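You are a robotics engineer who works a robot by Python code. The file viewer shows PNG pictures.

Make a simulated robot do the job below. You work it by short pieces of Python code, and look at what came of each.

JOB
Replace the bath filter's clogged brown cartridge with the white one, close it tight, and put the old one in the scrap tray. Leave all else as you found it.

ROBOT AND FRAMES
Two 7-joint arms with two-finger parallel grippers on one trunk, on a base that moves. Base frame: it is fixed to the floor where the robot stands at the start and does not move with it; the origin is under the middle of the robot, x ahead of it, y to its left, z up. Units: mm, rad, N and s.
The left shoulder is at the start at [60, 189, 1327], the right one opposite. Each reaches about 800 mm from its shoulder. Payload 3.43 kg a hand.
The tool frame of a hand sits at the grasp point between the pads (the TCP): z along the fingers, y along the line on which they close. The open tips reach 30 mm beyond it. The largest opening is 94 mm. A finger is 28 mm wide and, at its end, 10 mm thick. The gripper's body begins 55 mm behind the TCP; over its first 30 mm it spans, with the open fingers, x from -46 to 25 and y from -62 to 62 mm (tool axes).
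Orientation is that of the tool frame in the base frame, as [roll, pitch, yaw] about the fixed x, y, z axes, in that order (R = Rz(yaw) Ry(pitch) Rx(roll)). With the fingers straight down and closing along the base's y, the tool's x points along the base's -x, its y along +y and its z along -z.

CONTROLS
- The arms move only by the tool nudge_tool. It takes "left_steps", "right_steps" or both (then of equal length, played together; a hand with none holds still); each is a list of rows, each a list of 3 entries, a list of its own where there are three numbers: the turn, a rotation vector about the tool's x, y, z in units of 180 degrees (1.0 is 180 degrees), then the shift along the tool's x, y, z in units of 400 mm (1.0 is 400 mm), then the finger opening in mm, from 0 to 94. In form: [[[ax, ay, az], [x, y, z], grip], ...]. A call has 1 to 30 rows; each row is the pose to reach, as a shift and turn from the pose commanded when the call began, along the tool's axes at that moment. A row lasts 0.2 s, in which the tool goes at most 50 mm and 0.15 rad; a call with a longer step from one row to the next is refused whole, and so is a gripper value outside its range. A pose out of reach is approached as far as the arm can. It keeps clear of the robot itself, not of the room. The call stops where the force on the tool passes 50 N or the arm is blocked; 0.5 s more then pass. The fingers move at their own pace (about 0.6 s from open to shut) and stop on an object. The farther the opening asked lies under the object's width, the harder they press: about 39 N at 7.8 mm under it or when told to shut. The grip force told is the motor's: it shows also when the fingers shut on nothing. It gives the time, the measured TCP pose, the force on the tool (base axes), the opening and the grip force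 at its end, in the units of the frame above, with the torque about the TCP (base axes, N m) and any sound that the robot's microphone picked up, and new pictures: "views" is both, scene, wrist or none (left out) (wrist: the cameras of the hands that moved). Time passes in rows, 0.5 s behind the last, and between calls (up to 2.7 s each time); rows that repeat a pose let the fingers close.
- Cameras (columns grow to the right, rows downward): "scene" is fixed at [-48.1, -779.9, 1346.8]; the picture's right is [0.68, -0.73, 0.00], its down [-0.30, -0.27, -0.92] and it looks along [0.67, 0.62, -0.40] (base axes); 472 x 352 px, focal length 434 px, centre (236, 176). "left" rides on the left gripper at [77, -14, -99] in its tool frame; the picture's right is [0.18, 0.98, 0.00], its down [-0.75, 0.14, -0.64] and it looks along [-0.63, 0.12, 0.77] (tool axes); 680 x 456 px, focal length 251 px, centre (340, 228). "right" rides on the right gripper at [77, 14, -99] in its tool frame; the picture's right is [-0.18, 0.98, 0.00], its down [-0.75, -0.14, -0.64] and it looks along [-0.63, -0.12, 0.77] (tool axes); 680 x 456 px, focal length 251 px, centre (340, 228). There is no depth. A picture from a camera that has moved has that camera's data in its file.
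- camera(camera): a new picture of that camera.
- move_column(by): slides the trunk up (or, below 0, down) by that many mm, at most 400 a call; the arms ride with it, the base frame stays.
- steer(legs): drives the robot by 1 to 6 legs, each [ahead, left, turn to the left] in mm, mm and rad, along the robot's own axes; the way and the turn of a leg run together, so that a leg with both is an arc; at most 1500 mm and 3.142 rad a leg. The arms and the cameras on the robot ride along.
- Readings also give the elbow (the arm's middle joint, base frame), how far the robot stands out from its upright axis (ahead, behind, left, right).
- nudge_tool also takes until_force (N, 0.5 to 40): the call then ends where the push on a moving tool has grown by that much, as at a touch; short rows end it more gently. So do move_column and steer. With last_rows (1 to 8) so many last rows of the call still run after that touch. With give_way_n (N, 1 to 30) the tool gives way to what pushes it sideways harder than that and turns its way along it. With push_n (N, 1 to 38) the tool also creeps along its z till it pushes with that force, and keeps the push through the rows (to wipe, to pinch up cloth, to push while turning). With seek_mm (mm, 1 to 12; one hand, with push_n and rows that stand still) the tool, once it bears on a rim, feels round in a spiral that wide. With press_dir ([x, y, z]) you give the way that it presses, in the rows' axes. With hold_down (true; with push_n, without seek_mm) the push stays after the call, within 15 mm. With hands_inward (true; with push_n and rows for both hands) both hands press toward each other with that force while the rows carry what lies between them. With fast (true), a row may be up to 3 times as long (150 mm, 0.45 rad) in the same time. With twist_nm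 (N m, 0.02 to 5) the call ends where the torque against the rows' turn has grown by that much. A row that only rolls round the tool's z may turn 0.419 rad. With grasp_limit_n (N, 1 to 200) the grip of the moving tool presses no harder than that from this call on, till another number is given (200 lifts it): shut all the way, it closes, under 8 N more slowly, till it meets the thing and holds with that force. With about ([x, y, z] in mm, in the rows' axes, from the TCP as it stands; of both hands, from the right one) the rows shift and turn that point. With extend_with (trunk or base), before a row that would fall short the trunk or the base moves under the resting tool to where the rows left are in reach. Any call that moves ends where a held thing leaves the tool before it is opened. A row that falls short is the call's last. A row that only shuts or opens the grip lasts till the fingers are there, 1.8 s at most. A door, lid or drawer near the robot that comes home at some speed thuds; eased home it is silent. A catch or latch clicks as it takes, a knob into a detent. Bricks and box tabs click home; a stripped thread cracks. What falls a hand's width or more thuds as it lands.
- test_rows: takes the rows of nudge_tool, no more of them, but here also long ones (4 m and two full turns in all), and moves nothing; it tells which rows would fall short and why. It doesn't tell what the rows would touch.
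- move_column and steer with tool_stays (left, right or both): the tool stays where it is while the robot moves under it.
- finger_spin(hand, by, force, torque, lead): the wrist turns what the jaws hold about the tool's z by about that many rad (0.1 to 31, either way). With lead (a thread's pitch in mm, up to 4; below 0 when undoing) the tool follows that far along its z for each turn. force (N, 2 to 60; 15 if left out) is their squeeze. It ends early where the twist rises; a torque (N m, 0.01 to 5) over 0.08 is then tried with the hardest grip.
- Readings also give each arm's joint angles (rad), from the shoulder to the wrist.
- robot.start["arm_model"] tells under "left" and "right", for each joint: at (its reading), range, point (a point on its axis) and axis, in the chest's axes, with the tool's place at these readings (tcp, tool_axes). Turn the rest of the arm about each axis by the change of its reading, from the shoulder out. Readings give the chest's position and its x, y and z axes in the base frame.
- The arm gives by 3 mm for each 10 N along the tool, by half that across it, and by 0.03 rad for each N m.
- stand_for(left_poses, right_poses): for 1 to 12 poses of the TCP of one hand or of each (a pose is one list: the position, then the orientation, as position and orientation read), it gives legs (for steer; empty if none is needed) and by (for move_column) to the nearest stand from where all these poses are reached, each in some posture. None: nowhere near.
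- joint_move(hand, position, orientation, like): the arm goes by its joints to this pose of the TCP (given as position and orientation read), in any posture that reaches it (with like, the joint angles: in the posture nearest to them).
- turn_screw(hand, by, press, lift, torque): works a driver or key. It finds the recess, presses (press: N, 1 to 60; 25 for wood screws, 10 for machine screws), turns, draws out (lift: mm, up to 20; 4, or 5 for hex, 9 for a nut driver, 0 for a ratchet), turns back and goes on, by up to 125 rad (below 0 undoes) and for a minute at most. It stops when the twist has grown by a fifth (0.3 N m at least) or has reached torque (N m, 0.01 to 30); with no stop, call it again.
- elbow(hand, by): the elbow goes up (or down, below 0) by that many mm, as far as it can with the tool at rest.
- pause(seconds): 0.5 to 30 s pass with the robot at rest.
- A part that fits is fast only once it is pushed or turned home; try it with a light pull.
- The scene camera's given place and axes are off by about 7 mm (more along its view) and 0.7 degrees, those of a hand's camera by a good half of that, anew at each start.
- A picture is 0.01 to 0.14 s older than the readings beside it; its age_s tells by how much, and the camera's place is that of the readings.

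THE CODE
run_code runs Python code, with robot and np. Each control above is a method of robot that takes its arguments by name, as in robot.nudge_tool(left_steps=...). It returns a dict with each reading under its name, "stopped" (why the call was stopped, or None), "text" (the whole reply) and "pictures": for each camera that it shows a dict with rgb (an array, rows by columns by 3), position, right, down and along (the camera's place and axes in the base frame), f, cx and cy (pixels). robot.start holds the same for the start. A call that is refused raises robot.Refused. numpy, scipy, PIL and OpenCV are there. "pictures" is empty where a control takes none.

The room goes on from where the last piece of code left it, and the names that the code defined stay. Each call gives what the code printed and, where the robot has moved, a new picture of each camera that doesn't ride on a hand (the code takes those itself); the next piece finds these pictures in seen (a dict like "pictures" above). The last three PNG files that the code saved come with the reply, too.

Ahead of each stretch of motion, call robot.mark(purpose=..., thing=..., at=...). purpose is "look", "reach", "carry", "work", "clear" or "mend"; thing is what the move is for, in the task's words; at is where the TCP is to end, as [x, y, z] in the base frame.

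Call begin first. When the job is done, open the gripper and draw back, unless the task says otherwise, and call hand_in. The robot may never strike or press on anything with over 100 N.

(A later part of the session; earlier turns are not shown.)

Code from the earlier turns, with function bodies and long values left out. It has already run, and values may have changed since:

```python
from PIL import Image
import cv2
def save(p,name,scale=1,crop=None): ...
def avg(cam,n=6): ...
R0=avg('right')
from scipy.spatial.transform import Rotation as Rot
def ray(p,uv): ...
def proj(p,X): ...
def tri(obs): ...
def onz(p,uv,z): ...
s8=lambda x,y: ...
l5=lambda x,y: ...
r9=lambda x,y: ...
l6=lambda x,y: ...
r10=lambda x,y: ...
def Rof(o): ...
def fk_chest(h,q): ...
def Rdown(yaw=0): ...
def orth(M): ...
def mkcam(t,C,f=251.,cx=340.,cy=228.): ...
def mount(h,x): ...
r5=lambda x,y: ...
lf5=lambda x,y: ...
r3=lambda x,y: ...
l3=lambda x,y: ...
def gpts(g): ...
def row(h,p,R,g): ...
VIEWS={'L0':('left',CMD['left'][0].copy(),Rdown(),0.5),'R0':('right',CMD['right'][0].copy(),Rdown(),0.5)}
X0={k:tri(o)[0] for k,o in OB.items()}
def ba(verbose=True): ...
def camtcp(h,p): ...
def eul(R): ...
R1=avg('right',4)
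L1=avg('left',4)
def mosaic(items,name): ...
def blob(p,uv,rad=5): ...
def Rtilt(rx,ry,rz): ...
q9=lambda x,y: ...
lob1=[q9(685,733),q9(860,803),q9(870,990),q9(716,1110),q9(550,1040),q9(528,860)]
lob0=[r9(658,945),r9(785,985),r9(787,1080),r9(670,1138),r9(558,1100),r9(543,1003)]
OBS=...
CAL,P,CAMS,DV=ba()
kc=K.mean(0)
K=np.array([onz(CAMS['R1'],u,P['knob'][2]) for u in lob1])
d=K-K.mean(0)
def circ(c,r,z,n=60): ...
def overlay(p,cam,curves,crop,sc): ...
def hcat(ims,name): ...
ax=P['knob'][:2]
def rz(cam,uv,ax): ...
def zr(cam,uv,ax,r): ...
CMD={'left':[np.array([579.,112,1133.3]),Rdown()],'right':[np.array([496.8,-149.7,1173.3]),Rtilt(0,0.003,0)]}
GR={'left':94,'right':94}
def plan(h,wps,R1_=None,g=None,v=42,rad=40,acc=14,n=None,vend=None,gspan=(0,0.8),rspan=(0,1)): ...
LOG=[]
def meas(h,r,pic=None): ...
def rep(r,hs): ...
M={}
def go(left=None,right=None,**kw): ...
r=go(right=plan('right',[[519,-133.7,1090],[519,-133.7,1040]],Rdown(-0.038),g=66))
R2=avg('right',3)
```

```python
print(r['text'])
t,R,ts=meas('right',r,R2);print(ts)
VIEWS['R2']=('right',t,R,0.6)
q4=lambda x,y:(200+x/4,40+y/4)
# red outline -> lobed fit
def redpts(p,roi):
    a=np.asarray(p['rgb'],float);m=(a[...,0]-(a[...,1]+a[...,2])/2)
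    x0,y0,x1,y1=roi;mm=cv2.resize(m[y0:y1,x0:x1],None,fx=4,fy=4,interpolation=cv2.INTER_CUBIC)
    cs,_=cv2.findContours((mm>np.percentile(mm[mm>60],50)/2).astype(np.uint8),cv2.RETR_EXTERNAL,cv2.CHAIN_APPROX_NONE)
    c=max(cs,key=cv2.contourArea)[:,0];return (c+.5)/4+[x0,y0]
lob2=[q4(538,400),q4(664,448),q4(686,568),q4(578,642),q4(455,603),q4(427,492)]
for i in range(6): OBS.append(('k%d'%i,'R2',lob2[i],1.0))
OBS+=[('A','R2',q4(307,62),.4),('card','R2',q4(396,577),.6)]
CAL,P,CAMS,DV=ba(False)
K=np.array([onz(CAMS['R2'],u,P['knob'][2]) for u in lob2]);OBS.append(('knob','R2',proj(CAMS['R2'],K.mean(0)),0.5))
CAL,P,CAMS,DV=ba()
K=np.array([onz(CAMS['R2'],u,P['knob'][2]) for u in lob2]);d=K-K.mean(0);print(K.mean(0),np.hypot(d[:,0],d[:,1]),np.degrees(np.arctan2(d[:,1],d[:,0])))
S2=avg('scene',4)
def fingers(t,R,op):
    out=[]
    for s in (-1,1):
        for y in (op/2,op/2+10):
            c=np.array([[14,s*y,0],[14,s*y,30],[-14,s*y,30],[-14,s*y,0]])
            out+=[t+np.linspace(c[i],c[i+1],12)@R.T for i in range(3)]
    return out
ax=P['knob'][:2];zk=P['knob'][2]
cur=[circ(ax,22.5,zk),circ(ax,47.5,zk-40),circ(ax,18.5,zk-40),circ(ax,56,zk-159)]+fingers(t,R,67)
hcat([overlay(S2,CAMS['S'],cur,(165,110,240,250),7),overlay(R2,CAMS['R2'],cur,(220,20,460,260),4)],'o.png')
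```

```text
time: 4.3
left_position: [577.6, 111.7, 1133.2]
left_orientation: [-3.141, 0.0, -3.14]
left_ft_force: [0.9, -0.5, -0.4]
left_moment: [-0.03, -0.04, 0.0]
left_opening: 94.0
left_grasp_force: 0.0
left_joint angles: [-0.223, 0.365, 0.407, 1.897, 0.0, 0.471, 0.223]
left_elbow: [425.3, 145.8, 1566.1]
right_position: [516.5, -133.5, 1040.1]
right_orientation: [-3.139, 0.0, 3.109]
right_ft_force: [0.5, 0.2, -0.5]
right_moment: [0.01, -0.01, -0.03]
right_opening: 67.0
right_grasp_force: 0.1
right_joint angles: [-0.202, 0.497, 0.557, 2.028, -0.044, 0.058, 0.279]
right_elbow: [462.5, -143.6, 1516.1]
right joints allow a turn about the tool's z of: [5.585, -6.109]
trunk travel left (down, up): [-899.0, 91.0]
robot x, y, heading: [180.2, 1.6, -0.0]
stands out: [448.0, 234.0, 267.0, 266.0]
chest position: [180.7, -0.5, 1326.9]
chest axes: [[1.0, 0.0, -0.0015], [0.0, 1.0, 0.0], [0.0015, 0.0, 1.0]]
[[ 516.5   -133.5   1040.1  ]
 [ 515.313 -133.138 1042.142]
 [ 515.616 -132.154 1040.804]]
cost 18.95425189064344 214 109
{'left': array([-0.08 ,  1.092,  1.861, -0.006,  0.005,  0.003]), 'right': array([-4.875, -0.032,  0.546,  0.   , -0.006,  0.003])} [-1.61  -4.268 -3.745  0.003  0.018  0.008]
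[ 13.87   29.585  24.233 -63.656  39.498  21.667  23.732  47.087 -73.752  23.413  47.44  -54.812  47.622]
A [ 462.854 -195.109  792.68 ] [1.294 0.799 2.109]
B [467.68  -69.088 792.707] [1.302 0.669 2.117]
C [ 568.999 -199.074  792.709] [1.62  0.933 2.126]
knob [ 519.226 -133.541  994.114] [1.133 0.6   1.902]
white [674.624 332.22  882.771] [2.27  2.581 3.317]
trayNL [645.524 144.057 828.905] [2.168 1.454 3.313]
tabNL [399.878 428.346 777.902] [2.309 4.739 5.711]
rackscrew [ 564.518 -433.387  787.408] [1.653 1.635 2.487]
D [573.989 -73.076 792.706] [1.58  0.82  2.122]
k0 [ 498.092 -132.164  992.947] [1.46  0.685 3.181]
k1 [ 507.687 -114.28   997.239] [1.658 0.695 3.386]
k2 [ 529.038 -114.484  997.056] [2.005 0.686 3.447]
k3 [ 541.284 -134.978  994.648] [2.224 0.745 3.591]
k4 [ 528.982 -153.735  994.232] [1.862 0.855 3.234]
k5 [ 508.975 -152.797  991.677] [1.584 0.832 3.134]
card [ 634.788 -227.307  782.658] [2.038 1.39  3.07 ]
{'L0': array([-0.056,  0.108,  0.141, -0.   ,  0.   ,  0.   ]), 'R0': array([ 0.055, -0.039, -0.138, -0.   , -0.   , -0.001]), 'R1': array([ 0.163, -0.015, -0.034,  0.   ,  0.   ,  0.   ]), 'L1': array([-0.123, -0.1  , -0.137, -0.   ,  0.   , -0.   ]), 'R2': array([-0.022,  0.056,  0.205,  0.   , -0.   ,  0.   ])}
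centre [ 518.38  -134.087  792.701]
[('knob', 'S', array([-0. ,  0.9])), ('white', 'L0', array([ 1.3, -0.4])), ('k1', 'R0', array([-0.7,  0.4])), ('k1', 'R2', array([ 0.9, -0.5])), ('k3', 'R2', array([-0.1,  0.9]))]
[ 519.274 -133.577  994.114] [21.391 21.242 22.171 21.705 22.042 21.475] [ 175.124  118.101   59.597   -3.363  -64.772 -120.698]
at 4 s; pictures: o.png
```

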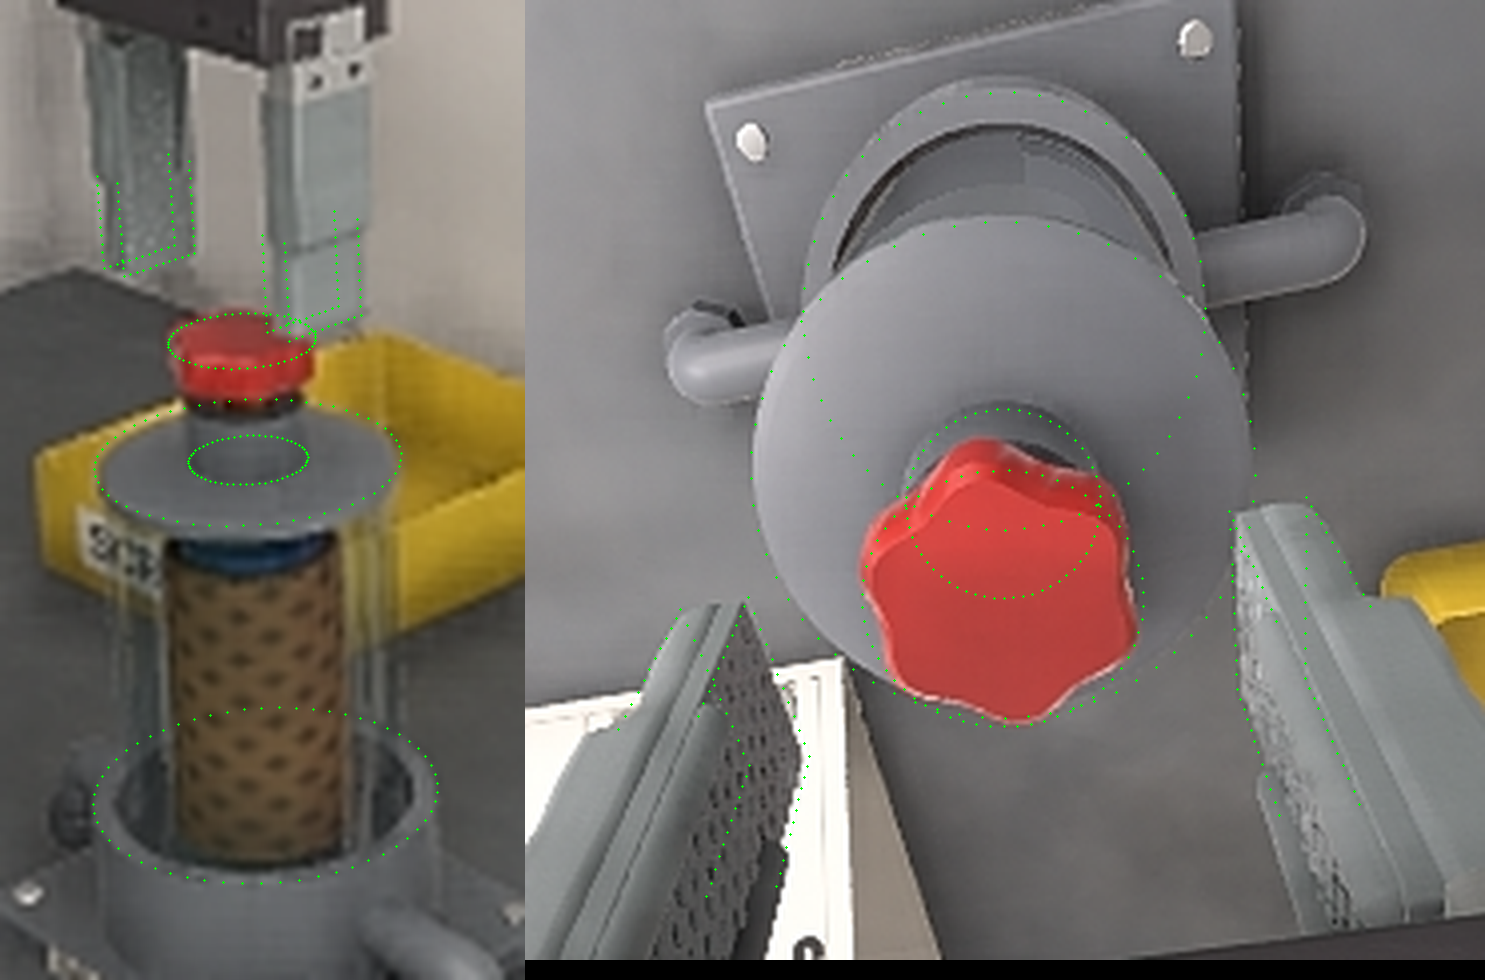

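```python
CMD['right']=[np.array([515.8,-132.9,1041.1]),Rtilt(-0.001,0,-0.035)]
AX=np.array([518.6,-133.6])
pl=plan('right',[[*AX,1009]],Rdown(-0.045),g=52)
pl+=[(pl[-1][0],pl[-1][1],52),(pl[-1][0],pl[-1][1],0)]
r=go(right=pl)
R3=avg('right',3);S3=avg('scene',3)
mosaic([(S3,(165,110,240,250),7),(R3,(220,20,460,320),3.3)],'o.png')
```

```text
t 6.1 stopped: None chest [180.8, 0.8, 1324.7] [-899.0, 91.0]
  > left_mean force: [0.12, 0.05, -0.09]
  > right_mean force: [-0.34, 1.17, 1.21]
  > right joints allow a turn about the tool's z of: [5.585, -6.109]
right cmd [ 518.6 -133.6 1009. ] [-0.     0.    -0.045] meas [ 518.8 -133.2 1009.9] [-0.002  0.    -0.049] spread [0.5 0.3 0.4]
   F [-0.2, 2.0, 2.9] M [0.03, -0.02, 0.01] open 43.1 grip 38.7 q [-0.195, 0.541, 0.674, 1.899, -0.049, 0.028, 0.293]
at 6 s; pictures: scene, o.png
```

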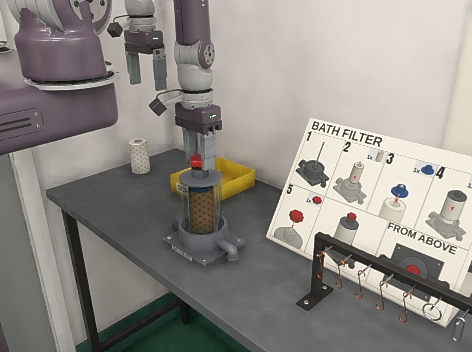

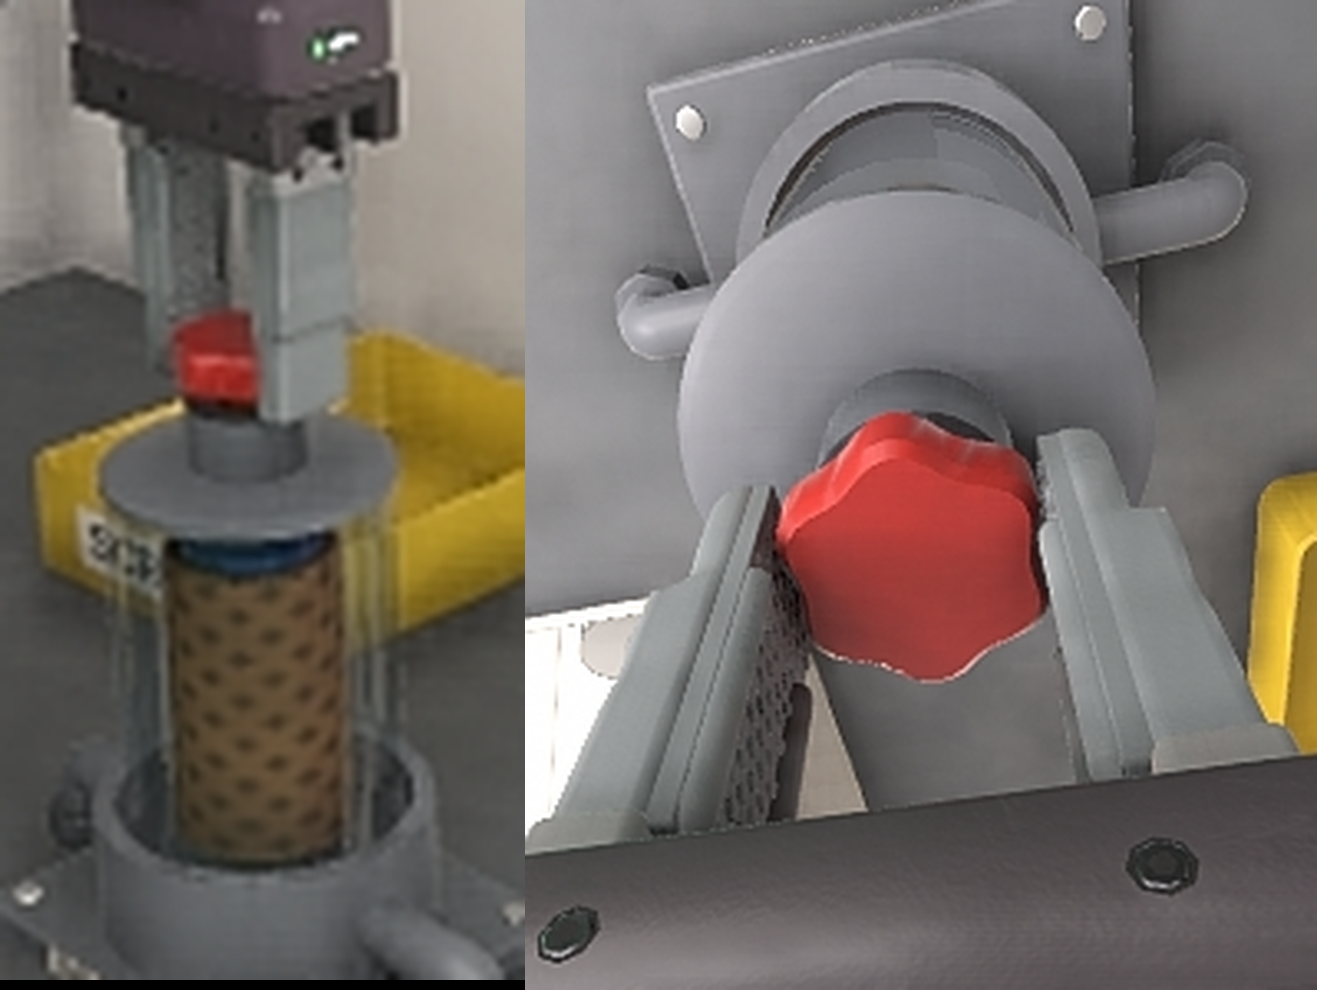

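```python
robot.mark(purpose='work',thing='red knob of the bath filter',at=[518.6,-133.6,1015])
r=robot.finger_spin(hand='right',by=-25,force=25,torque=2.0,lead=-1.5)
rep(r,['right']);print({k:v for k,v in r.items() if k not in LOG[0]})
R4=avg('right',3);S4=avg('scene',3)
mosaic([(S4,(165,110,240,250),7),(R4,(220,20,460,320),3.3)],'o.png')
```

```text
t 60.1 stopped: None chest [181.2, 0.4, 1324.8] [-897.0, 93.0]
  > left_mean force: [-0.08, 0.03, 0.27]
  > right_mean force: [-0.64, -0.32, -2.0]
  > fingers rolled: -24.993
  > strokes: 9
right cmd [ 518.6 -133.6 1009. ] [-0.     0.    -0.045] meas [ 518.  -132.6 1017.4] [0.005 0.019 3.013] spread [0.2 0.8 0.3]
   F [-0.3, -0.7, 0.4] M [-0.03, -0.02, 0.01] open 65.8 grip 0.1 q [-0.192, 0.693, 0.372, 2.094, -1.407, -0.009, -1.415]
{'left_mean force': [-0.08, 0.03, 0.27], 'right_mean force': [-0.64, -0.32, -2.0], 'fingers rolled': -24.993, 'strokes': 9}
at 60 s; pictures: scene, o.png
```

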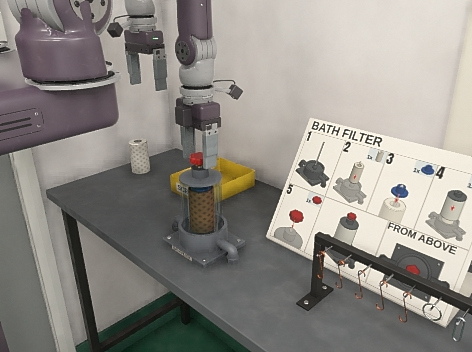

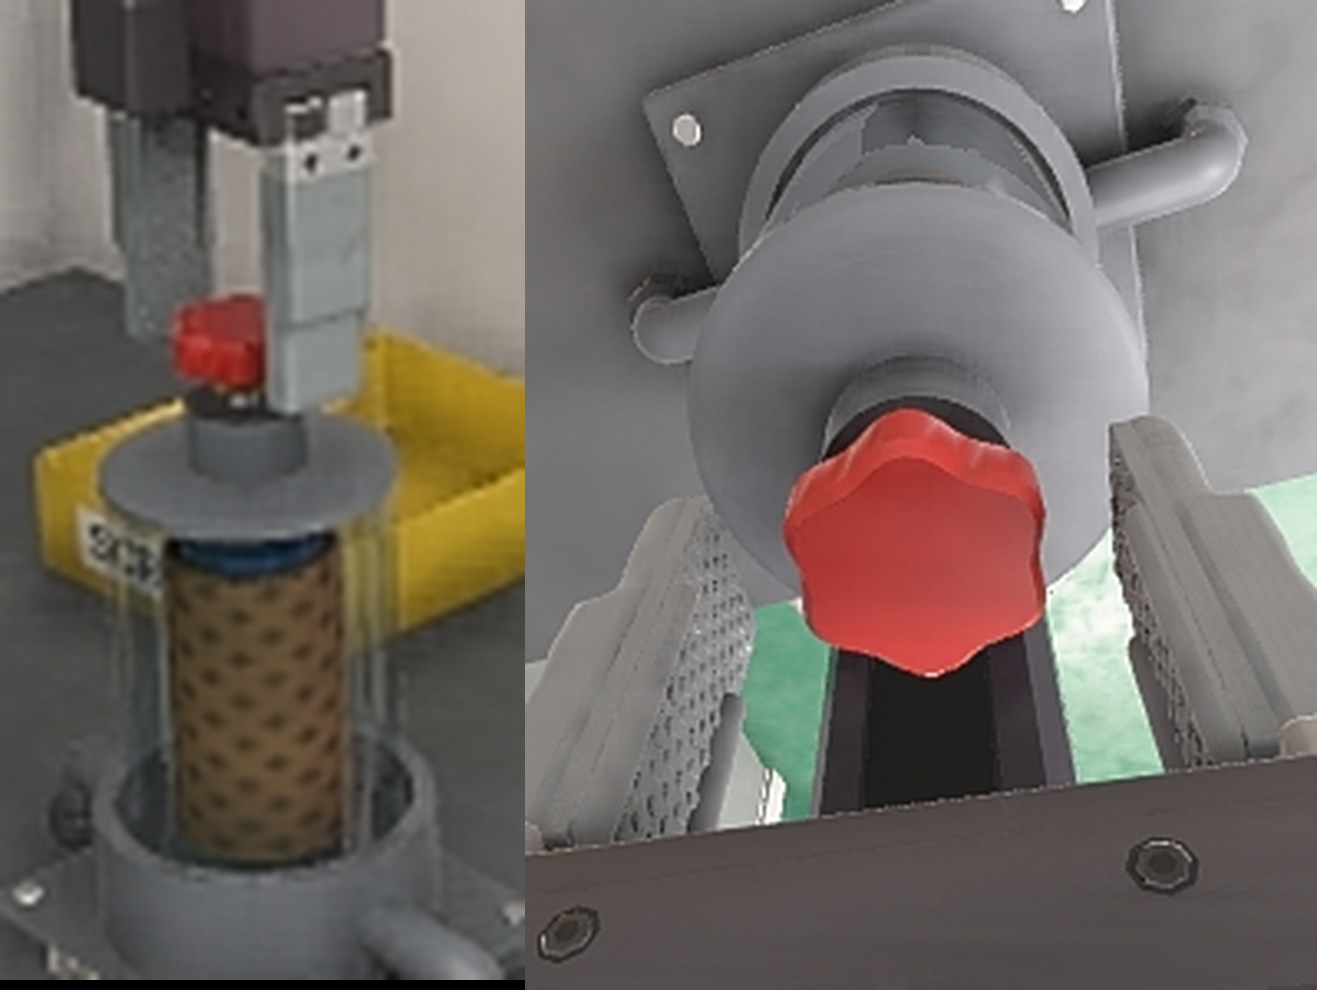

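```python
t,R,ts=meas('right',LOG[-2],R3);VIEWS['R3']=('right',t,R,0.6)
t,R,ts=meas('right',LOG[-1],R4);VIEWS['R4']=('right',t,R,0.6);print(ts,LOG[-1]['right_orientation'],eul(camtcp('right',R4)[1]))
m3=lambda x,y:(220+(x-525)/3.3,20+y/3.3)
OBS+=[('A','R3',blob(R3,m3(690,121),8),.4),('B','R3',blob(R3,m3(1089,22),8),.4),('D','R4',blob(R4,m3(686,129),8),.4),('C','R4',blob(R4,m3(1071,-3),8),.4),('B','R2',blob(R2,(220+(1196-525)/4,20+38/4),8),.4)]
lob3=[m3(905,458),m3(1030,507),m3(1042,612),m3(930,682),m3(815,650),m3(787,552)]
lob4=[m3(912,455),m3(1037,500),m3(1042,610),m3(932,677),m3(815,643),m3(790,545)]
CAL,P,CAMS,DV=ba(False)
K=np.array([onz(CAMS['R3'],u,P['knob'][2]) for u in lob3]);OBS.append(('knob','R3',proj(CAMS['R3'],K.mean(0)),0.6))
CAL,P,CAMS,DV=ba()
for z in (998,1000,1002):
    K=np.array([onz(CAMS['R4'],u,z) for u in lob4]);d=K-K.mean(0);print(K.mean(0),np.hypot(d[:,0],d[:,1]))
L4=avg('left',3)
mosaic([(S3,(180,145,220,185),16),(S4,(180,145,220,185),16)],'o.png')
```

```text
[[ 518.3   -133.7   1017.   ]
 [ 517.79  -132.419 1017.834]
 [ 518.011 -131.773 1017.29 ]] [-3.14, 0.019, -0.127] [0.004 0.021 3.011]
cost 28.98920322234118 238 121
{'left': array([ 0.166,  0.939,  1.339, -0.006,  0.006,  0.003]), 'right': array([-4.635,  0.084,  0.056, -0.   , -0.005,  0.003])} [-1.475 -2.963 -3.248  0.003  0.018  0.008]
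[ 13.936  29.707  23.994 -63.765  39.899  21.887  23.477  47.567 -73.964  23.153  47.939 -54.815  47.819]
A [ 461.931 -194.673  793.997] [0.545 0.529 1.701]
B [466.329 -69.513 794.003] [0.545 0.478 1.71 ]
C [ 567.874 -198.314  794.038] [0.599 0.571 1.722]
knob [ 518.677 -133.067  995.496] [0.847 0.452 1.698]
white [673.382 331.722 883.721] [1.861 2.503 2.971]
trayNL [644.271 143.856 829.925] [1.707 1.407 3.062]
tabNL [398.689 427.295 779.237] [1.985 4.611 5.431]
rackscrew [ 563.47  -432.582  788.762] [0.992 1.324 2.2  ]
D [572.968 -72.808 794.046] [0.586 0.546 1.707]
k0 [ 497.729 -131.883  993.411] [1.322 0.611 3.118]
k1 [ 507.245 -114.001  997.9  ] [1.542 0.611 3.348]
k2 [ 528.515 -114.217  997.824] [1.867 0.604 3.329]
k3 [ 540.728 -134.691  995.403] [2.077 0.655 3.449]
k4 [ 528.514 -153.446  994.849] [1.717 0.77  3.129]
k5 [ 508.6   -152.531  992.137] [1.458 0.757 3.077]
card [ 633.779 -226.791  783.821] [1.377 1.219 2.893]
{'L0': array([-0.056, -0.004,  0.206, -0.   ,  0.   ,  0.   ]), 'R0': array([ 0.06 , -0.042, -0.11 , -0.001,  0.   , -0.   ]), 'R1': array([ 0.098,  0.004,  0.019, -0.   ,  0.001,  0.   ]), 'L1': array([-0.178, -0.084, -0.147, -0.   ,  0.   , -0.   ]), 'R2': array([-0.061,  0.176,  0.391,  0.   , -0.   , -0.001]), 'R3': array([ 0.124,  0.202, -0.153,  0.001, -0.001, -0.   ]), 'R4': array([ 0.025, -0.201, -0.196, -0.   ,  0.   ,  0.   ])}
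centre [ 517.275 -133.827  794.021]
[('knob', 'L0', array([-0.3,  1.1])), ('white', 'L0', array([ 1.3, -0.3])), ('k1', 'R0', array([-0.6,  0.5])), ('k0', 'R2', array([-0.7, -0.5])), ('k1', 'R2', array([ 0.8, -0.7])), ('k5', 'R2', array([-0.5, -0.7]))]
[ 515.242 -132.52   998.   ] [22.109 23.339 22.208 22.228 23.579 22.261]
[ 516.519 -132.929 1000.   ] [21.731 22.94  21.828 21.848 23.176 21.88 ]
[ 517.796 -133.338 1002.   ] [21.353 22.541 21.449 21.467 22.773 21.499]
at 60 s; pictures: o.png
```

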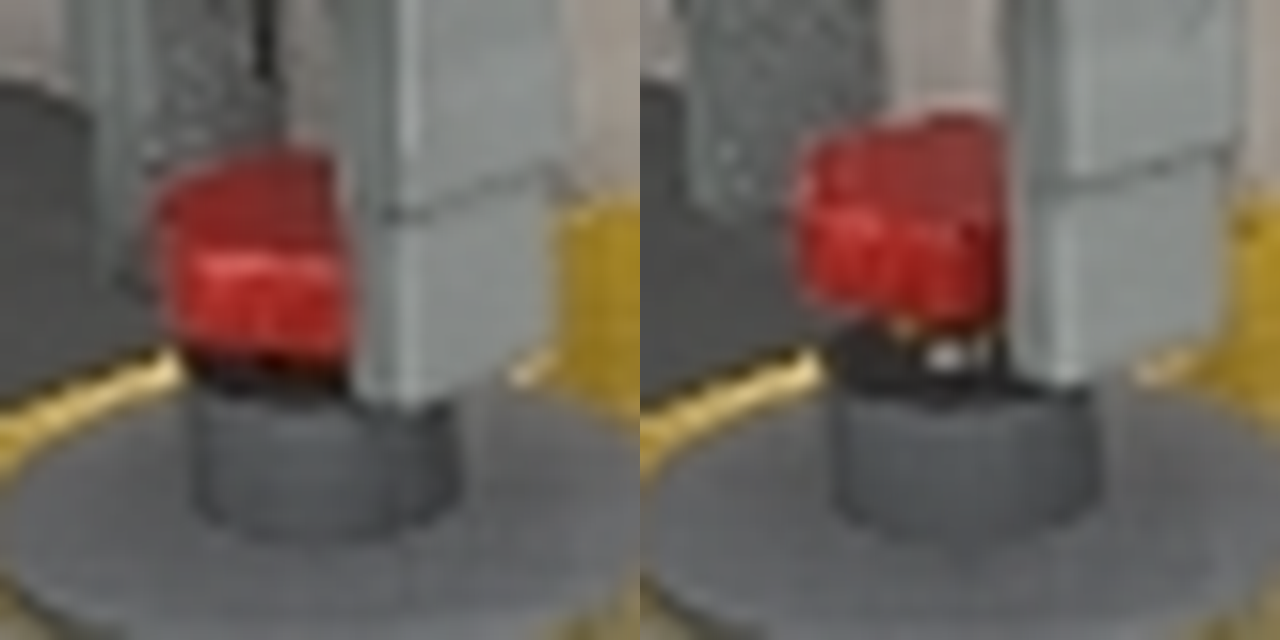

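```python
robot.mark(purpose='work',thing='red knob of the bath filter',at=[518,-133.4,1017])
angs=3.06*np.cumsum([.5,1,1,1,1,1,1,1,.5])/8
r=robot.nudge_tool(right_steps=[[[0,0,float(a/np.pi)],[0,0,0],56] for a in angs]);GR['right']=56
rep(r,['right'])
```

```text
t 62.3 stopped: None chest [181.0, 1.0, 1328.6] [-897.0, 93.0]
  > right joints allow a turn about the tool's z of: [2.618, -6.109]
right cmd [ 518.6 -133.6 1009. ] [-0.     0.    -0.045] meas [ 517.4 -132.9 1016.7] [-0.002  0.019 -0.052] spread [0.3 0.7 0.5]
   F [-0.5, 0.5, 0.5] M [0.01, 0.04, 0.01] open 56.2 grip 0.1 q [-0.195, 0.798, 0.218, 2.18, -0.042, -0.037, 0.29]
at 62 s; pictures: scene
```

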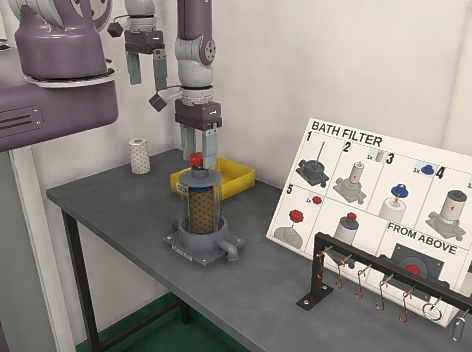

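```python
def sync(h): CMD[h]=[M[h][0].copy(),M[h][1].copy()]
CMD['right']=[np.array([517.7,-132.8,1017.0]),Rtilt(0,0.019,-0.05)]
AX=np.array([517.7,-133.3])
r=go(right=plan('right',[[*AX,1016]],Rdown(-0.05),g=50,n=2))
r=robot.finger_spin(hand='right',by=-18,force=25,lead=-1.5)
rep(r,['right'])
R5=avg('right',3);S5=avg('scene',3)
mosaic([(S5,(165,110,240,250),7),(R5,(220,0,460,320),3.2)],'o.png')
```

```text
t 63.2 stopped: None chest [180.6, 0.9, 1328.6] [-897.0, 93.0]
  > right joints allow a turn about the tool's z of: [5.585, -6.109]
right cmd [ 517.7 -133.3 1016. ] [-0.    0.   -0.05] meas [ 517.5 -132.9 1016.1] [-0.001 -0.    -0.049] spread [0.9 0.6 0.2]
   F [0.0, -0.6, 0.3] M [-0.02, -0.02, 0.02] open 50.5 grip 0.1 q [-0.197, 0.792, 0.23, 2.189, 0.0, -0.072, 0.246]
t 70.5 stopped: it has come off its thread and is still held chest [180.6, 1.0, 1328.6] [-901.0, 89.0]
  > fingers rolled: -5.411
  > strokes: 2
  > stopped: it has come off its thread and is still held
right cmd [ 517.7 -133.3 1016. ] [-0.    0.   -0.05] meas [ 517.3 -131.7 1022.7] [-0.    -0.003 -0.922] spread [0.4 0.7 0.2]
   F [-0.3, 0.0, 0.6] M [0.04, -0.04, -0.05] open 42.6 grip 23.3 q [-0.202, 0.595, 0.525, 2.018, -2.133, 0.002, -3.028]
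at 71 s; pictures: scene, o.png
```

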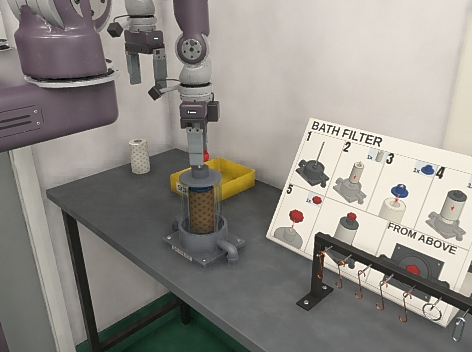

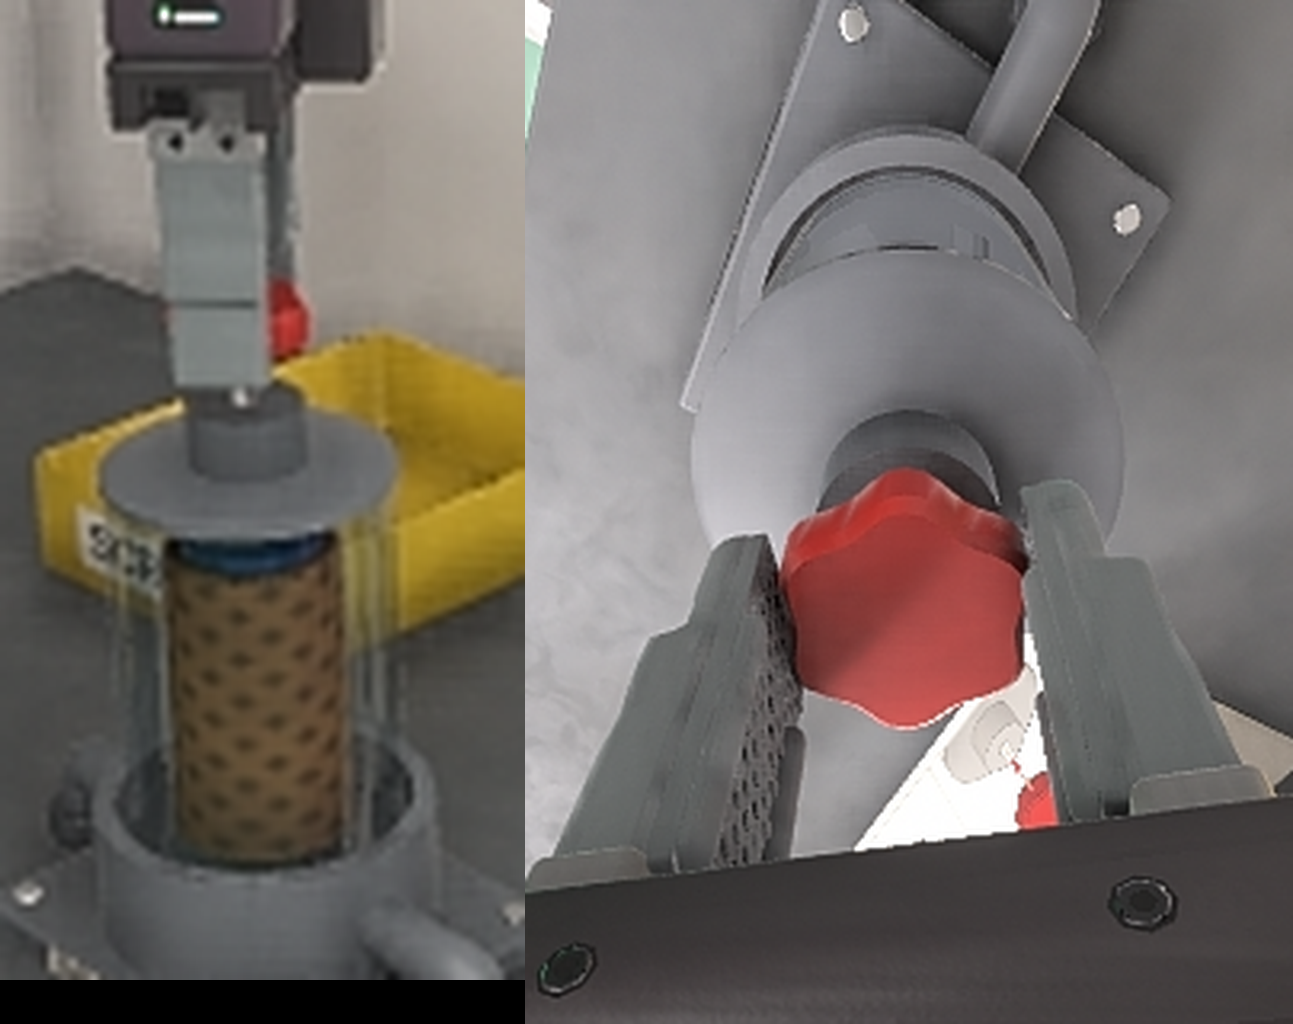

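```python
t,R,ts=meas('right',r,R5);VIEWS['R5']=('right',t,R,0.6);KNOB_OFF=(t.copy(),R.copy())
m5=lambda x,y:(220+(x-525)/3.2,y/3.2)
OBS+=[('B','R5',blob(R5,m5(852,23),7),.4),('D','R5',blob(R5,m5(1126,218),8),.4)]
CAL,P,CAMS,DV=ba(False);print(sum(P[k] for k in 'ABCD')/4,DV['R5'],CAL)
lob5=[m5(905,515),m5(1022,565),m5(1020,665),m5(910,727),m5(798,690),m5(785,588)]
for z in (1005,1007,1009):
    K=np.array([onz(CAMS['R5'],u,z) for u in lob5]);d=K-K.mean(0);print(K.mean(0),np.hypot(d[:,0],d[:,1]).mean(),R.T@(K.mean(0)-t-DV['R5'][:3]))
sync('right');GR['right']=0
CMD['left']=[np.array([577.7,112.1,1133.6]),Rtilt(0,0.001,0.0015)]
y0=eul(CMD['right'][1])[2]+2*np.pi;p0=CMD['right'][0]
w=np.array([0,0.1,.25,.38,.4,.4,.4,.4,.4,.4,.4,.35,.3,.25,.2,.15,.1,.05,.03]);yw=y0+(0.4-y0)*np.cumsum(w)/w.sum()
pa=plan('right',[[p0[0],p0[1],1060]],n=11)
sv=CMD['right'];CMD['right']=[pa[-1][0],sv[1]]
pb=plan('right',[[500,-370,1100]],n=8);CMD['right']=sv
plR=[(q[0],Rdown(y),0) for q,y in zip(pa+pb,yw)]
AX=np.array([517.5,-133.3])
pl=plan('left',[[*AX,1085],[*AX,1030]],Rdown(0),g=62)
plL=[(CMD['left'][0],CMD['left'][1],94)]*14+pl
print(len(plR),len(plL),np.abs(np.diff(yw)).max())
print(robot.test_rows(right_steps=[row('right',*q) for q in plR+[plR[-1]]*(len(plL)-len(plR))],left_steps=[row('left',*q) for q in plL])['text'])
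```

```text
[ 517.44  -133.688  794.212] [-0.228 -0.422 -0.112 -0.001  0.    -0.   ] {'left': array([ 0.176,  0.971,  1.422, -0.006,  0.006,  0.003]), 'right': array([-4.62 ,  0.062,  0.136, -0.   , -0.005,  0.003])}
[ 518.343 -134.484 1005.   ] 22.112981595329476 [-2.601 -0.445 17.605]
[ 517.759 -133.307 1007.   ] 21.73369639424919 [-1.315 -0.195 15.603]
[ 517.174 -132.13  1009.   ] 21.35441119316891 [-0.028  0.055 13.601]
19 23 0.40012814226594307
left hand would fall short: row 19, 20, 21, 22, 23 (row 19: the arm would meet the other arm; short by 27.0 mm and 0.0 rad; no clear posture reaches the last pose from here; it does with the base 71.0 mm ahead and 71.0 to the left; it does with the tool turned by [0.0, -0.524, 0.0] rad about the base axes; with extend_with the robot looks for a place from which the rows are in reach)
right hand would fall short: row 11, 12, 13, 14, 15, 16, 17, 18, 19, 20, 21, 22, 23 (row 11: joint 4, 5, 7 at its end (1 is at the shoulder); short by 0.0 mm and 2.059 rad; another posture of the arm reaches the last pose; with extend_with the robot looks for a place from which the rows are in reach)
at 71 s; pictures: scene
```

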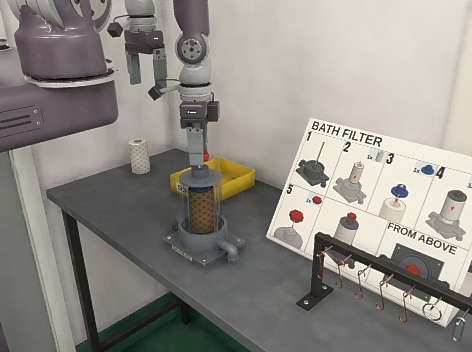

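```python
def rows(h,v):
    out=[];prev=np.zeros(3)
    for w in v:
        rw=row(h,*w);a=np.array(rw[0]);n=np.linalg.norm(a)
        if n>0.05:
            b=a*(n-2)/n
            if np.linalg.norm(b-prev)<np.linalg.norm(a-prev): a=b
        prev=a;rw[0]=list(map(float,a));out.append(rw)
    return out
def steps(left=None,right=None):
    pl={k:v for k,v in (('left',left),('right',right)) if v}
    n=max(len(v) for v in pl.values())
    return pl,{h+'_steps':rows(h,v+[v[-1]]*(n-len(v))) for h,v in pl.items()}
def test(left=None,right=None):
    s=robot.test_rows(**steps(left,right)[1])['text'];print(s);return s.startswith('every row')
def go(left=None,right=None,**kw):
    pl,a=steps(left,right)
    r=robot.nudge_tool(**a,**kw)
    for h,v in pl.items():
        CMD[h]=[v[-1][0].copy(),v[-1][1].copy()];GR[h]=v[-1][2]
    rep(r,list(pl));return r
test(plL,plR);test(None,plR)
print(np.array([x[0] for x in rows('right',plR)]))
```

```text
every row is in reach
every row is in reach
[[ 0.001  0.001  0.   ]
 [ 0.001  0.001  0.032]
 [ 0.001  0.001  0.111]
 [ 0.001  0.     0.232]
 [ 0.001  0.     0.36 ]
 [ 0.001  0.     0.487]
 [ 0.001 -0.     0.615]
 [ 0.001 -0.     0.742]
 [ 0.001 -0.001  0.869]
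 [ 0.001 -0.001  0.997]
 [ 0.001 -0.001  1.124]
 [ 0.001 -0.002  1.235]
 [ 0.001 -0.002  1.331]
 [ 0.    -0.003  1.411]
 [ 0.    -0.003  1.474]
 [-0.    -0.003  1.522]
 [-0.    -0.004  1.554]
 [-0.    -0.004  1.57 ]
 [-0.    -0.004  1.579]]
at 71 s; pictures: scene
```

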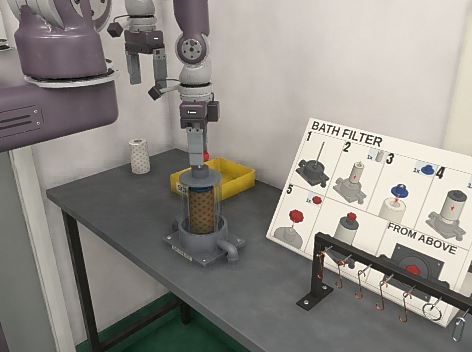

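```python
robot.mark(purpose='carry',thing='red knob of the bath filter',at=[500,-370,1100])
r=go(right=plR,fast=True)
if r['stopped'] is None and np.linalg.norm(M['right'][0]-CMD['right'][0])<10:
    robot.mark(purpose='reach',thing='clear housing of the bath filter',at=[*AX,989])
    r=go(left=pl)
L6=avg('left',3);R6=avg('right',3);S6=avg('scene',3)
mosaic([(S6,(165,110,240,250),7),(L6,(200,0,460,320),3.2)],'o.png');save(R6,'r.png',2)
```

```text
t 75.6 stopped: None chest [180.7, -1.5, 1328.5] [-901.0, 89.0]
  > right joints allow a turn about the tool's z of: [4.014, -1.92]
right cmd [ 500. -370. 1100.] [-0.   0.   0.4] meas [ 503.4 -370.8 1098.9] [-0.001 -0.002  0.406] spread [0.4 0.9 0.1]
   F [-0.4, 0.0, -0.7] M [-0.01, -0.04, -0.01] open 42.3 grip 38.0 q [0.602, 0.7, -0.079, 2.286, 0.0, 0.23, -1.009]
t 77.9 stopped: None chest [180.7, -2.0, 1329.8] [-901.0, 89.0]
  > left joints allow a turn about the tool's z of: [3.84, -2.094]
left cmd [ 517.5 -133.3 1030. ] [-0.  0.  0.] meas [ 517.8 -132.5 1030.9] [0.002 0.005 0.003] spread [0.4 0.8 1. ]
   F [0.0, 0.2, 1.2] M [-0.01, -0.01, 0.04] open 62.2 grip 0.0 q [-0.853, 0.799, 0.405, 1.484, 0.005, 0.457, 0.852]
at 78 s; pictures: scene, o.png, r.png
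```

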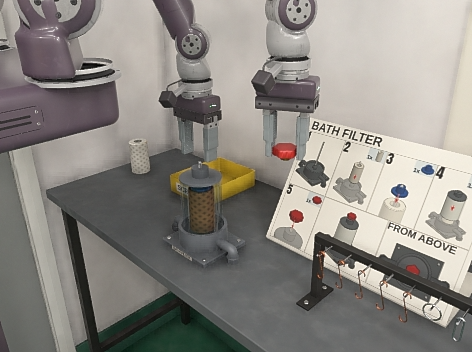

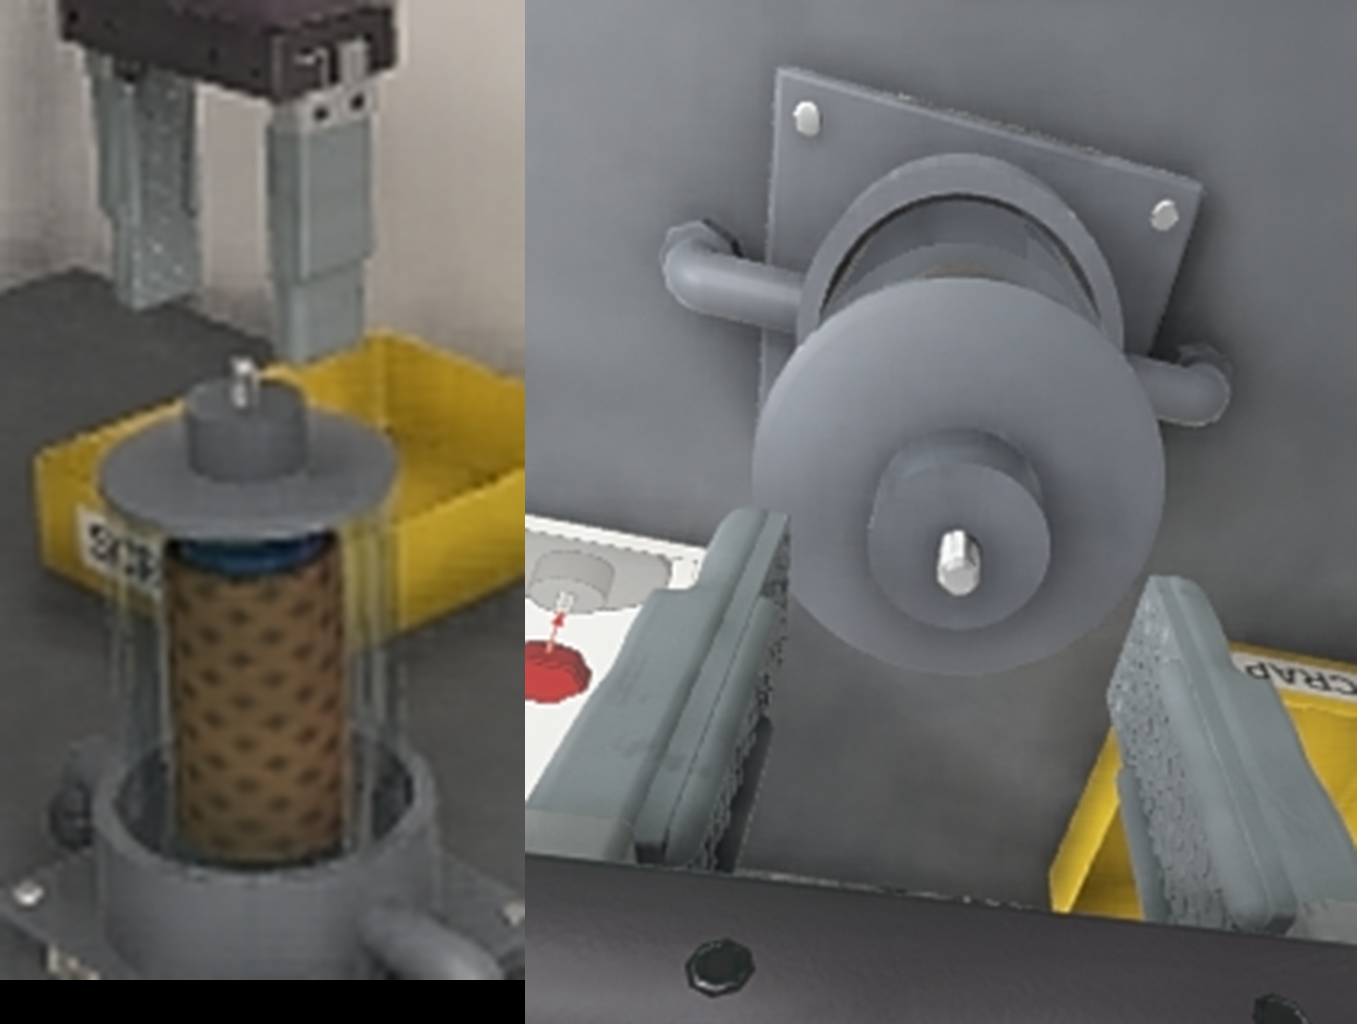

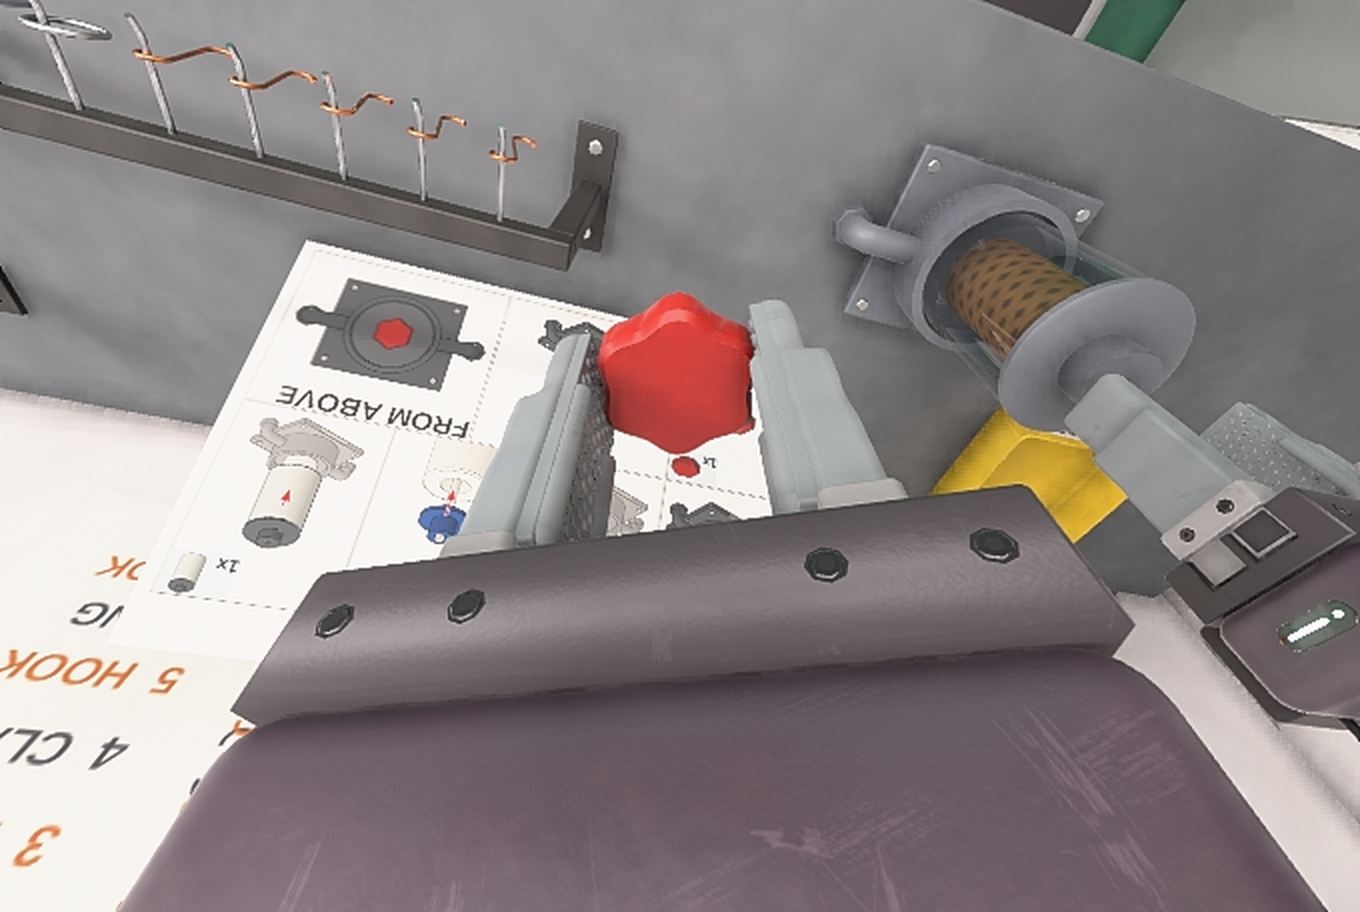

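```python
t,R,ts=meas('left',r,L6);VIEWS['L6']=('left',t,R,0.6)
t,R,ts=meas('right',r,R6);VIEWS['R6']=('right',t,R,0.6);print(t,eul(R))
m6=lambda x,y:(200+(x-525)/3.2,y/3.2); s7=lambda x,y:(165+x/7,110+y/7)
OBS+=[('A','L6',blob(L6,m6(807,118),8),.4),('B','L6',blob(L6,m6(1165,214),8),.4),('A','R6',blob(R6,(467,82.5),6),.4),('B','R6',blob(R6,(541.5,107.5),6),.4),('C','R6',blob(R6,(431.5,152),5),.4),
('rod','L6',m6(959,577),.6),('rod','S',s7(243,366),.5),('rackscrew','R6',(293.5,117),1.0)]
X0['rod']=np.array([518,-133,992.])
CAL,P,CAMS,DV=ba()
ax=np.array([517.5,-133.5])
cur=[circ(ax,4,992,16),circ(ax,47.5,955.5),circ(ax,19,955.5),circ(ax,19,980),circ(ax,57,836),circ(ax,49.5,836),circ(ax,28.5,924),circ(ax,28.5,822)]
hcat([overlay(S6,CAMS['S'],cur,(165,140,240,250),7),overlay(L6,CAMS['L6'],cur,(260,20,420,230),4)],'o.png')
hcat([overlay(R6,CAMS['R6'],cur,(410,60,620,230),6)],'r.png')
```

```text
[ 502.981 -370.545 1099.209] [-0.001 -0.001  0.406]
cost 39.34446219653902 276 142
{'left': array([ 0.057,  0.91 ,  1.438, -0.007,  0.006,  0.002]), 'right': array([-4.757,  0.092,  0.117, -0.   , -0.005,  0.003])} [-0.724 -2.845 -3.5    0.002  0.019  0.009]
[ 13.917  29.663  23.94  -63.715  39.863  21.868  23.449  47.499 -73.916  23.139  47.861 -54.805  47.774]
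A [ 461.856 -195.034  793.324] [0.459 0.419 1.476]
B [466.382 -69.311 793.494] [0.457 0.407 1.483]
C [ 568.132 -198.605  793.338] [0.506 0.466 1.501]
knob [ 518.849 -133.128  995.185] [0.79  0.422 1.612]
white [673.98  332.61  882.774] [1.813 2.457 2.862]
trayNL [644.675 144.203 829.116] [1.678 1.375 2.958]
tabNL [398.775 428.199 778.122] [1.952 4.438 5.155]
rackscrew [ 563.497 -432.379  788.591] [0.868 1.117 1.977]
D [573.418 -72.474 793.38 ] [0.495 0.466 1.488]
k0 [ 497.859 -131.921  993.102] [1.294 0.591 3.067]
k1 [ 507.396 -114.015  997.582] [1.518 0.596 3.305]
k2 [ 528.684 -114.235  997.516] [1.84  0.588 3.277]
k3 [ 540.881 -134.734  995.129] [2.048 0.635 3.392]
k4 [ 528.648 -153.506  994.589] [1.69  0.749 3.077]
k5 [ 508.725 -152.592  991.857] [1.432 0.737 3.029]
card [ 634.389 -227.147  782.481] [1.334 1.176 2.797]
rod [ 518.495 -132.933  986.021] [1.196 0.61  2.092]
{'L0': array([-0.183, -0.002,  0.212, -0.001,  0.001, -0.   ]), 'R0': array([ 0.037, -0.024, -0.049, -0.   ,  0.   , -0.   ]), 'R1': array([ 0.177,  0.004,  0.026, -0.   ,  0.001,  0.   ]), 'L1': array([-0.123,  0.012, -0.214, -0.   ,  0.   , -0.   ]), 'R2': array([-0.065,  0.194,  0.44 ,  0.   , -0.   , -0.001]), 'R3': array([ 0.108,  0.197, -0.114,  0.001, -0.001, -0.   ]), 'R4': array([ 0.255, -0.27 , -0.084, -0.   , -0.   ,  0.   ]), 'R5': array([-0.185, -0.406, -0.133, -0.001,  0.   , -0.   ]), 'L6': array([ 0.201,  0.074, -0.123,  0.   , -0.   ,  0.   ]), 'R6': array([-0.147,  0.241,  0.029,  0.   ,  0.   ,  0.   ])}
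centre [ 517.447 -133.856  793.384]
[('knob', 'L0', array([-0.3,  1.1])), ('white', 'L0', array([ 1.4, -0.3])), ('k1', 'R0', array([-0.6,  0.5])), ('k0', 'R2', array([-0.7, -0.5])), ('k1', 'R2', array([ 0.8, -0.7])), ('k5', 'R2', array([-0.5, -0.7])), ('B', 'R3', array([1. , 0.2])), ('A', 'R6', array([0.7, 0.8])), ('B', 'R6', array([-0.4, -0.9])), ('rackscrew', 'R6', array([-1.4, -0.7]))]
at 78 s; pictures: o.png, r.png
```

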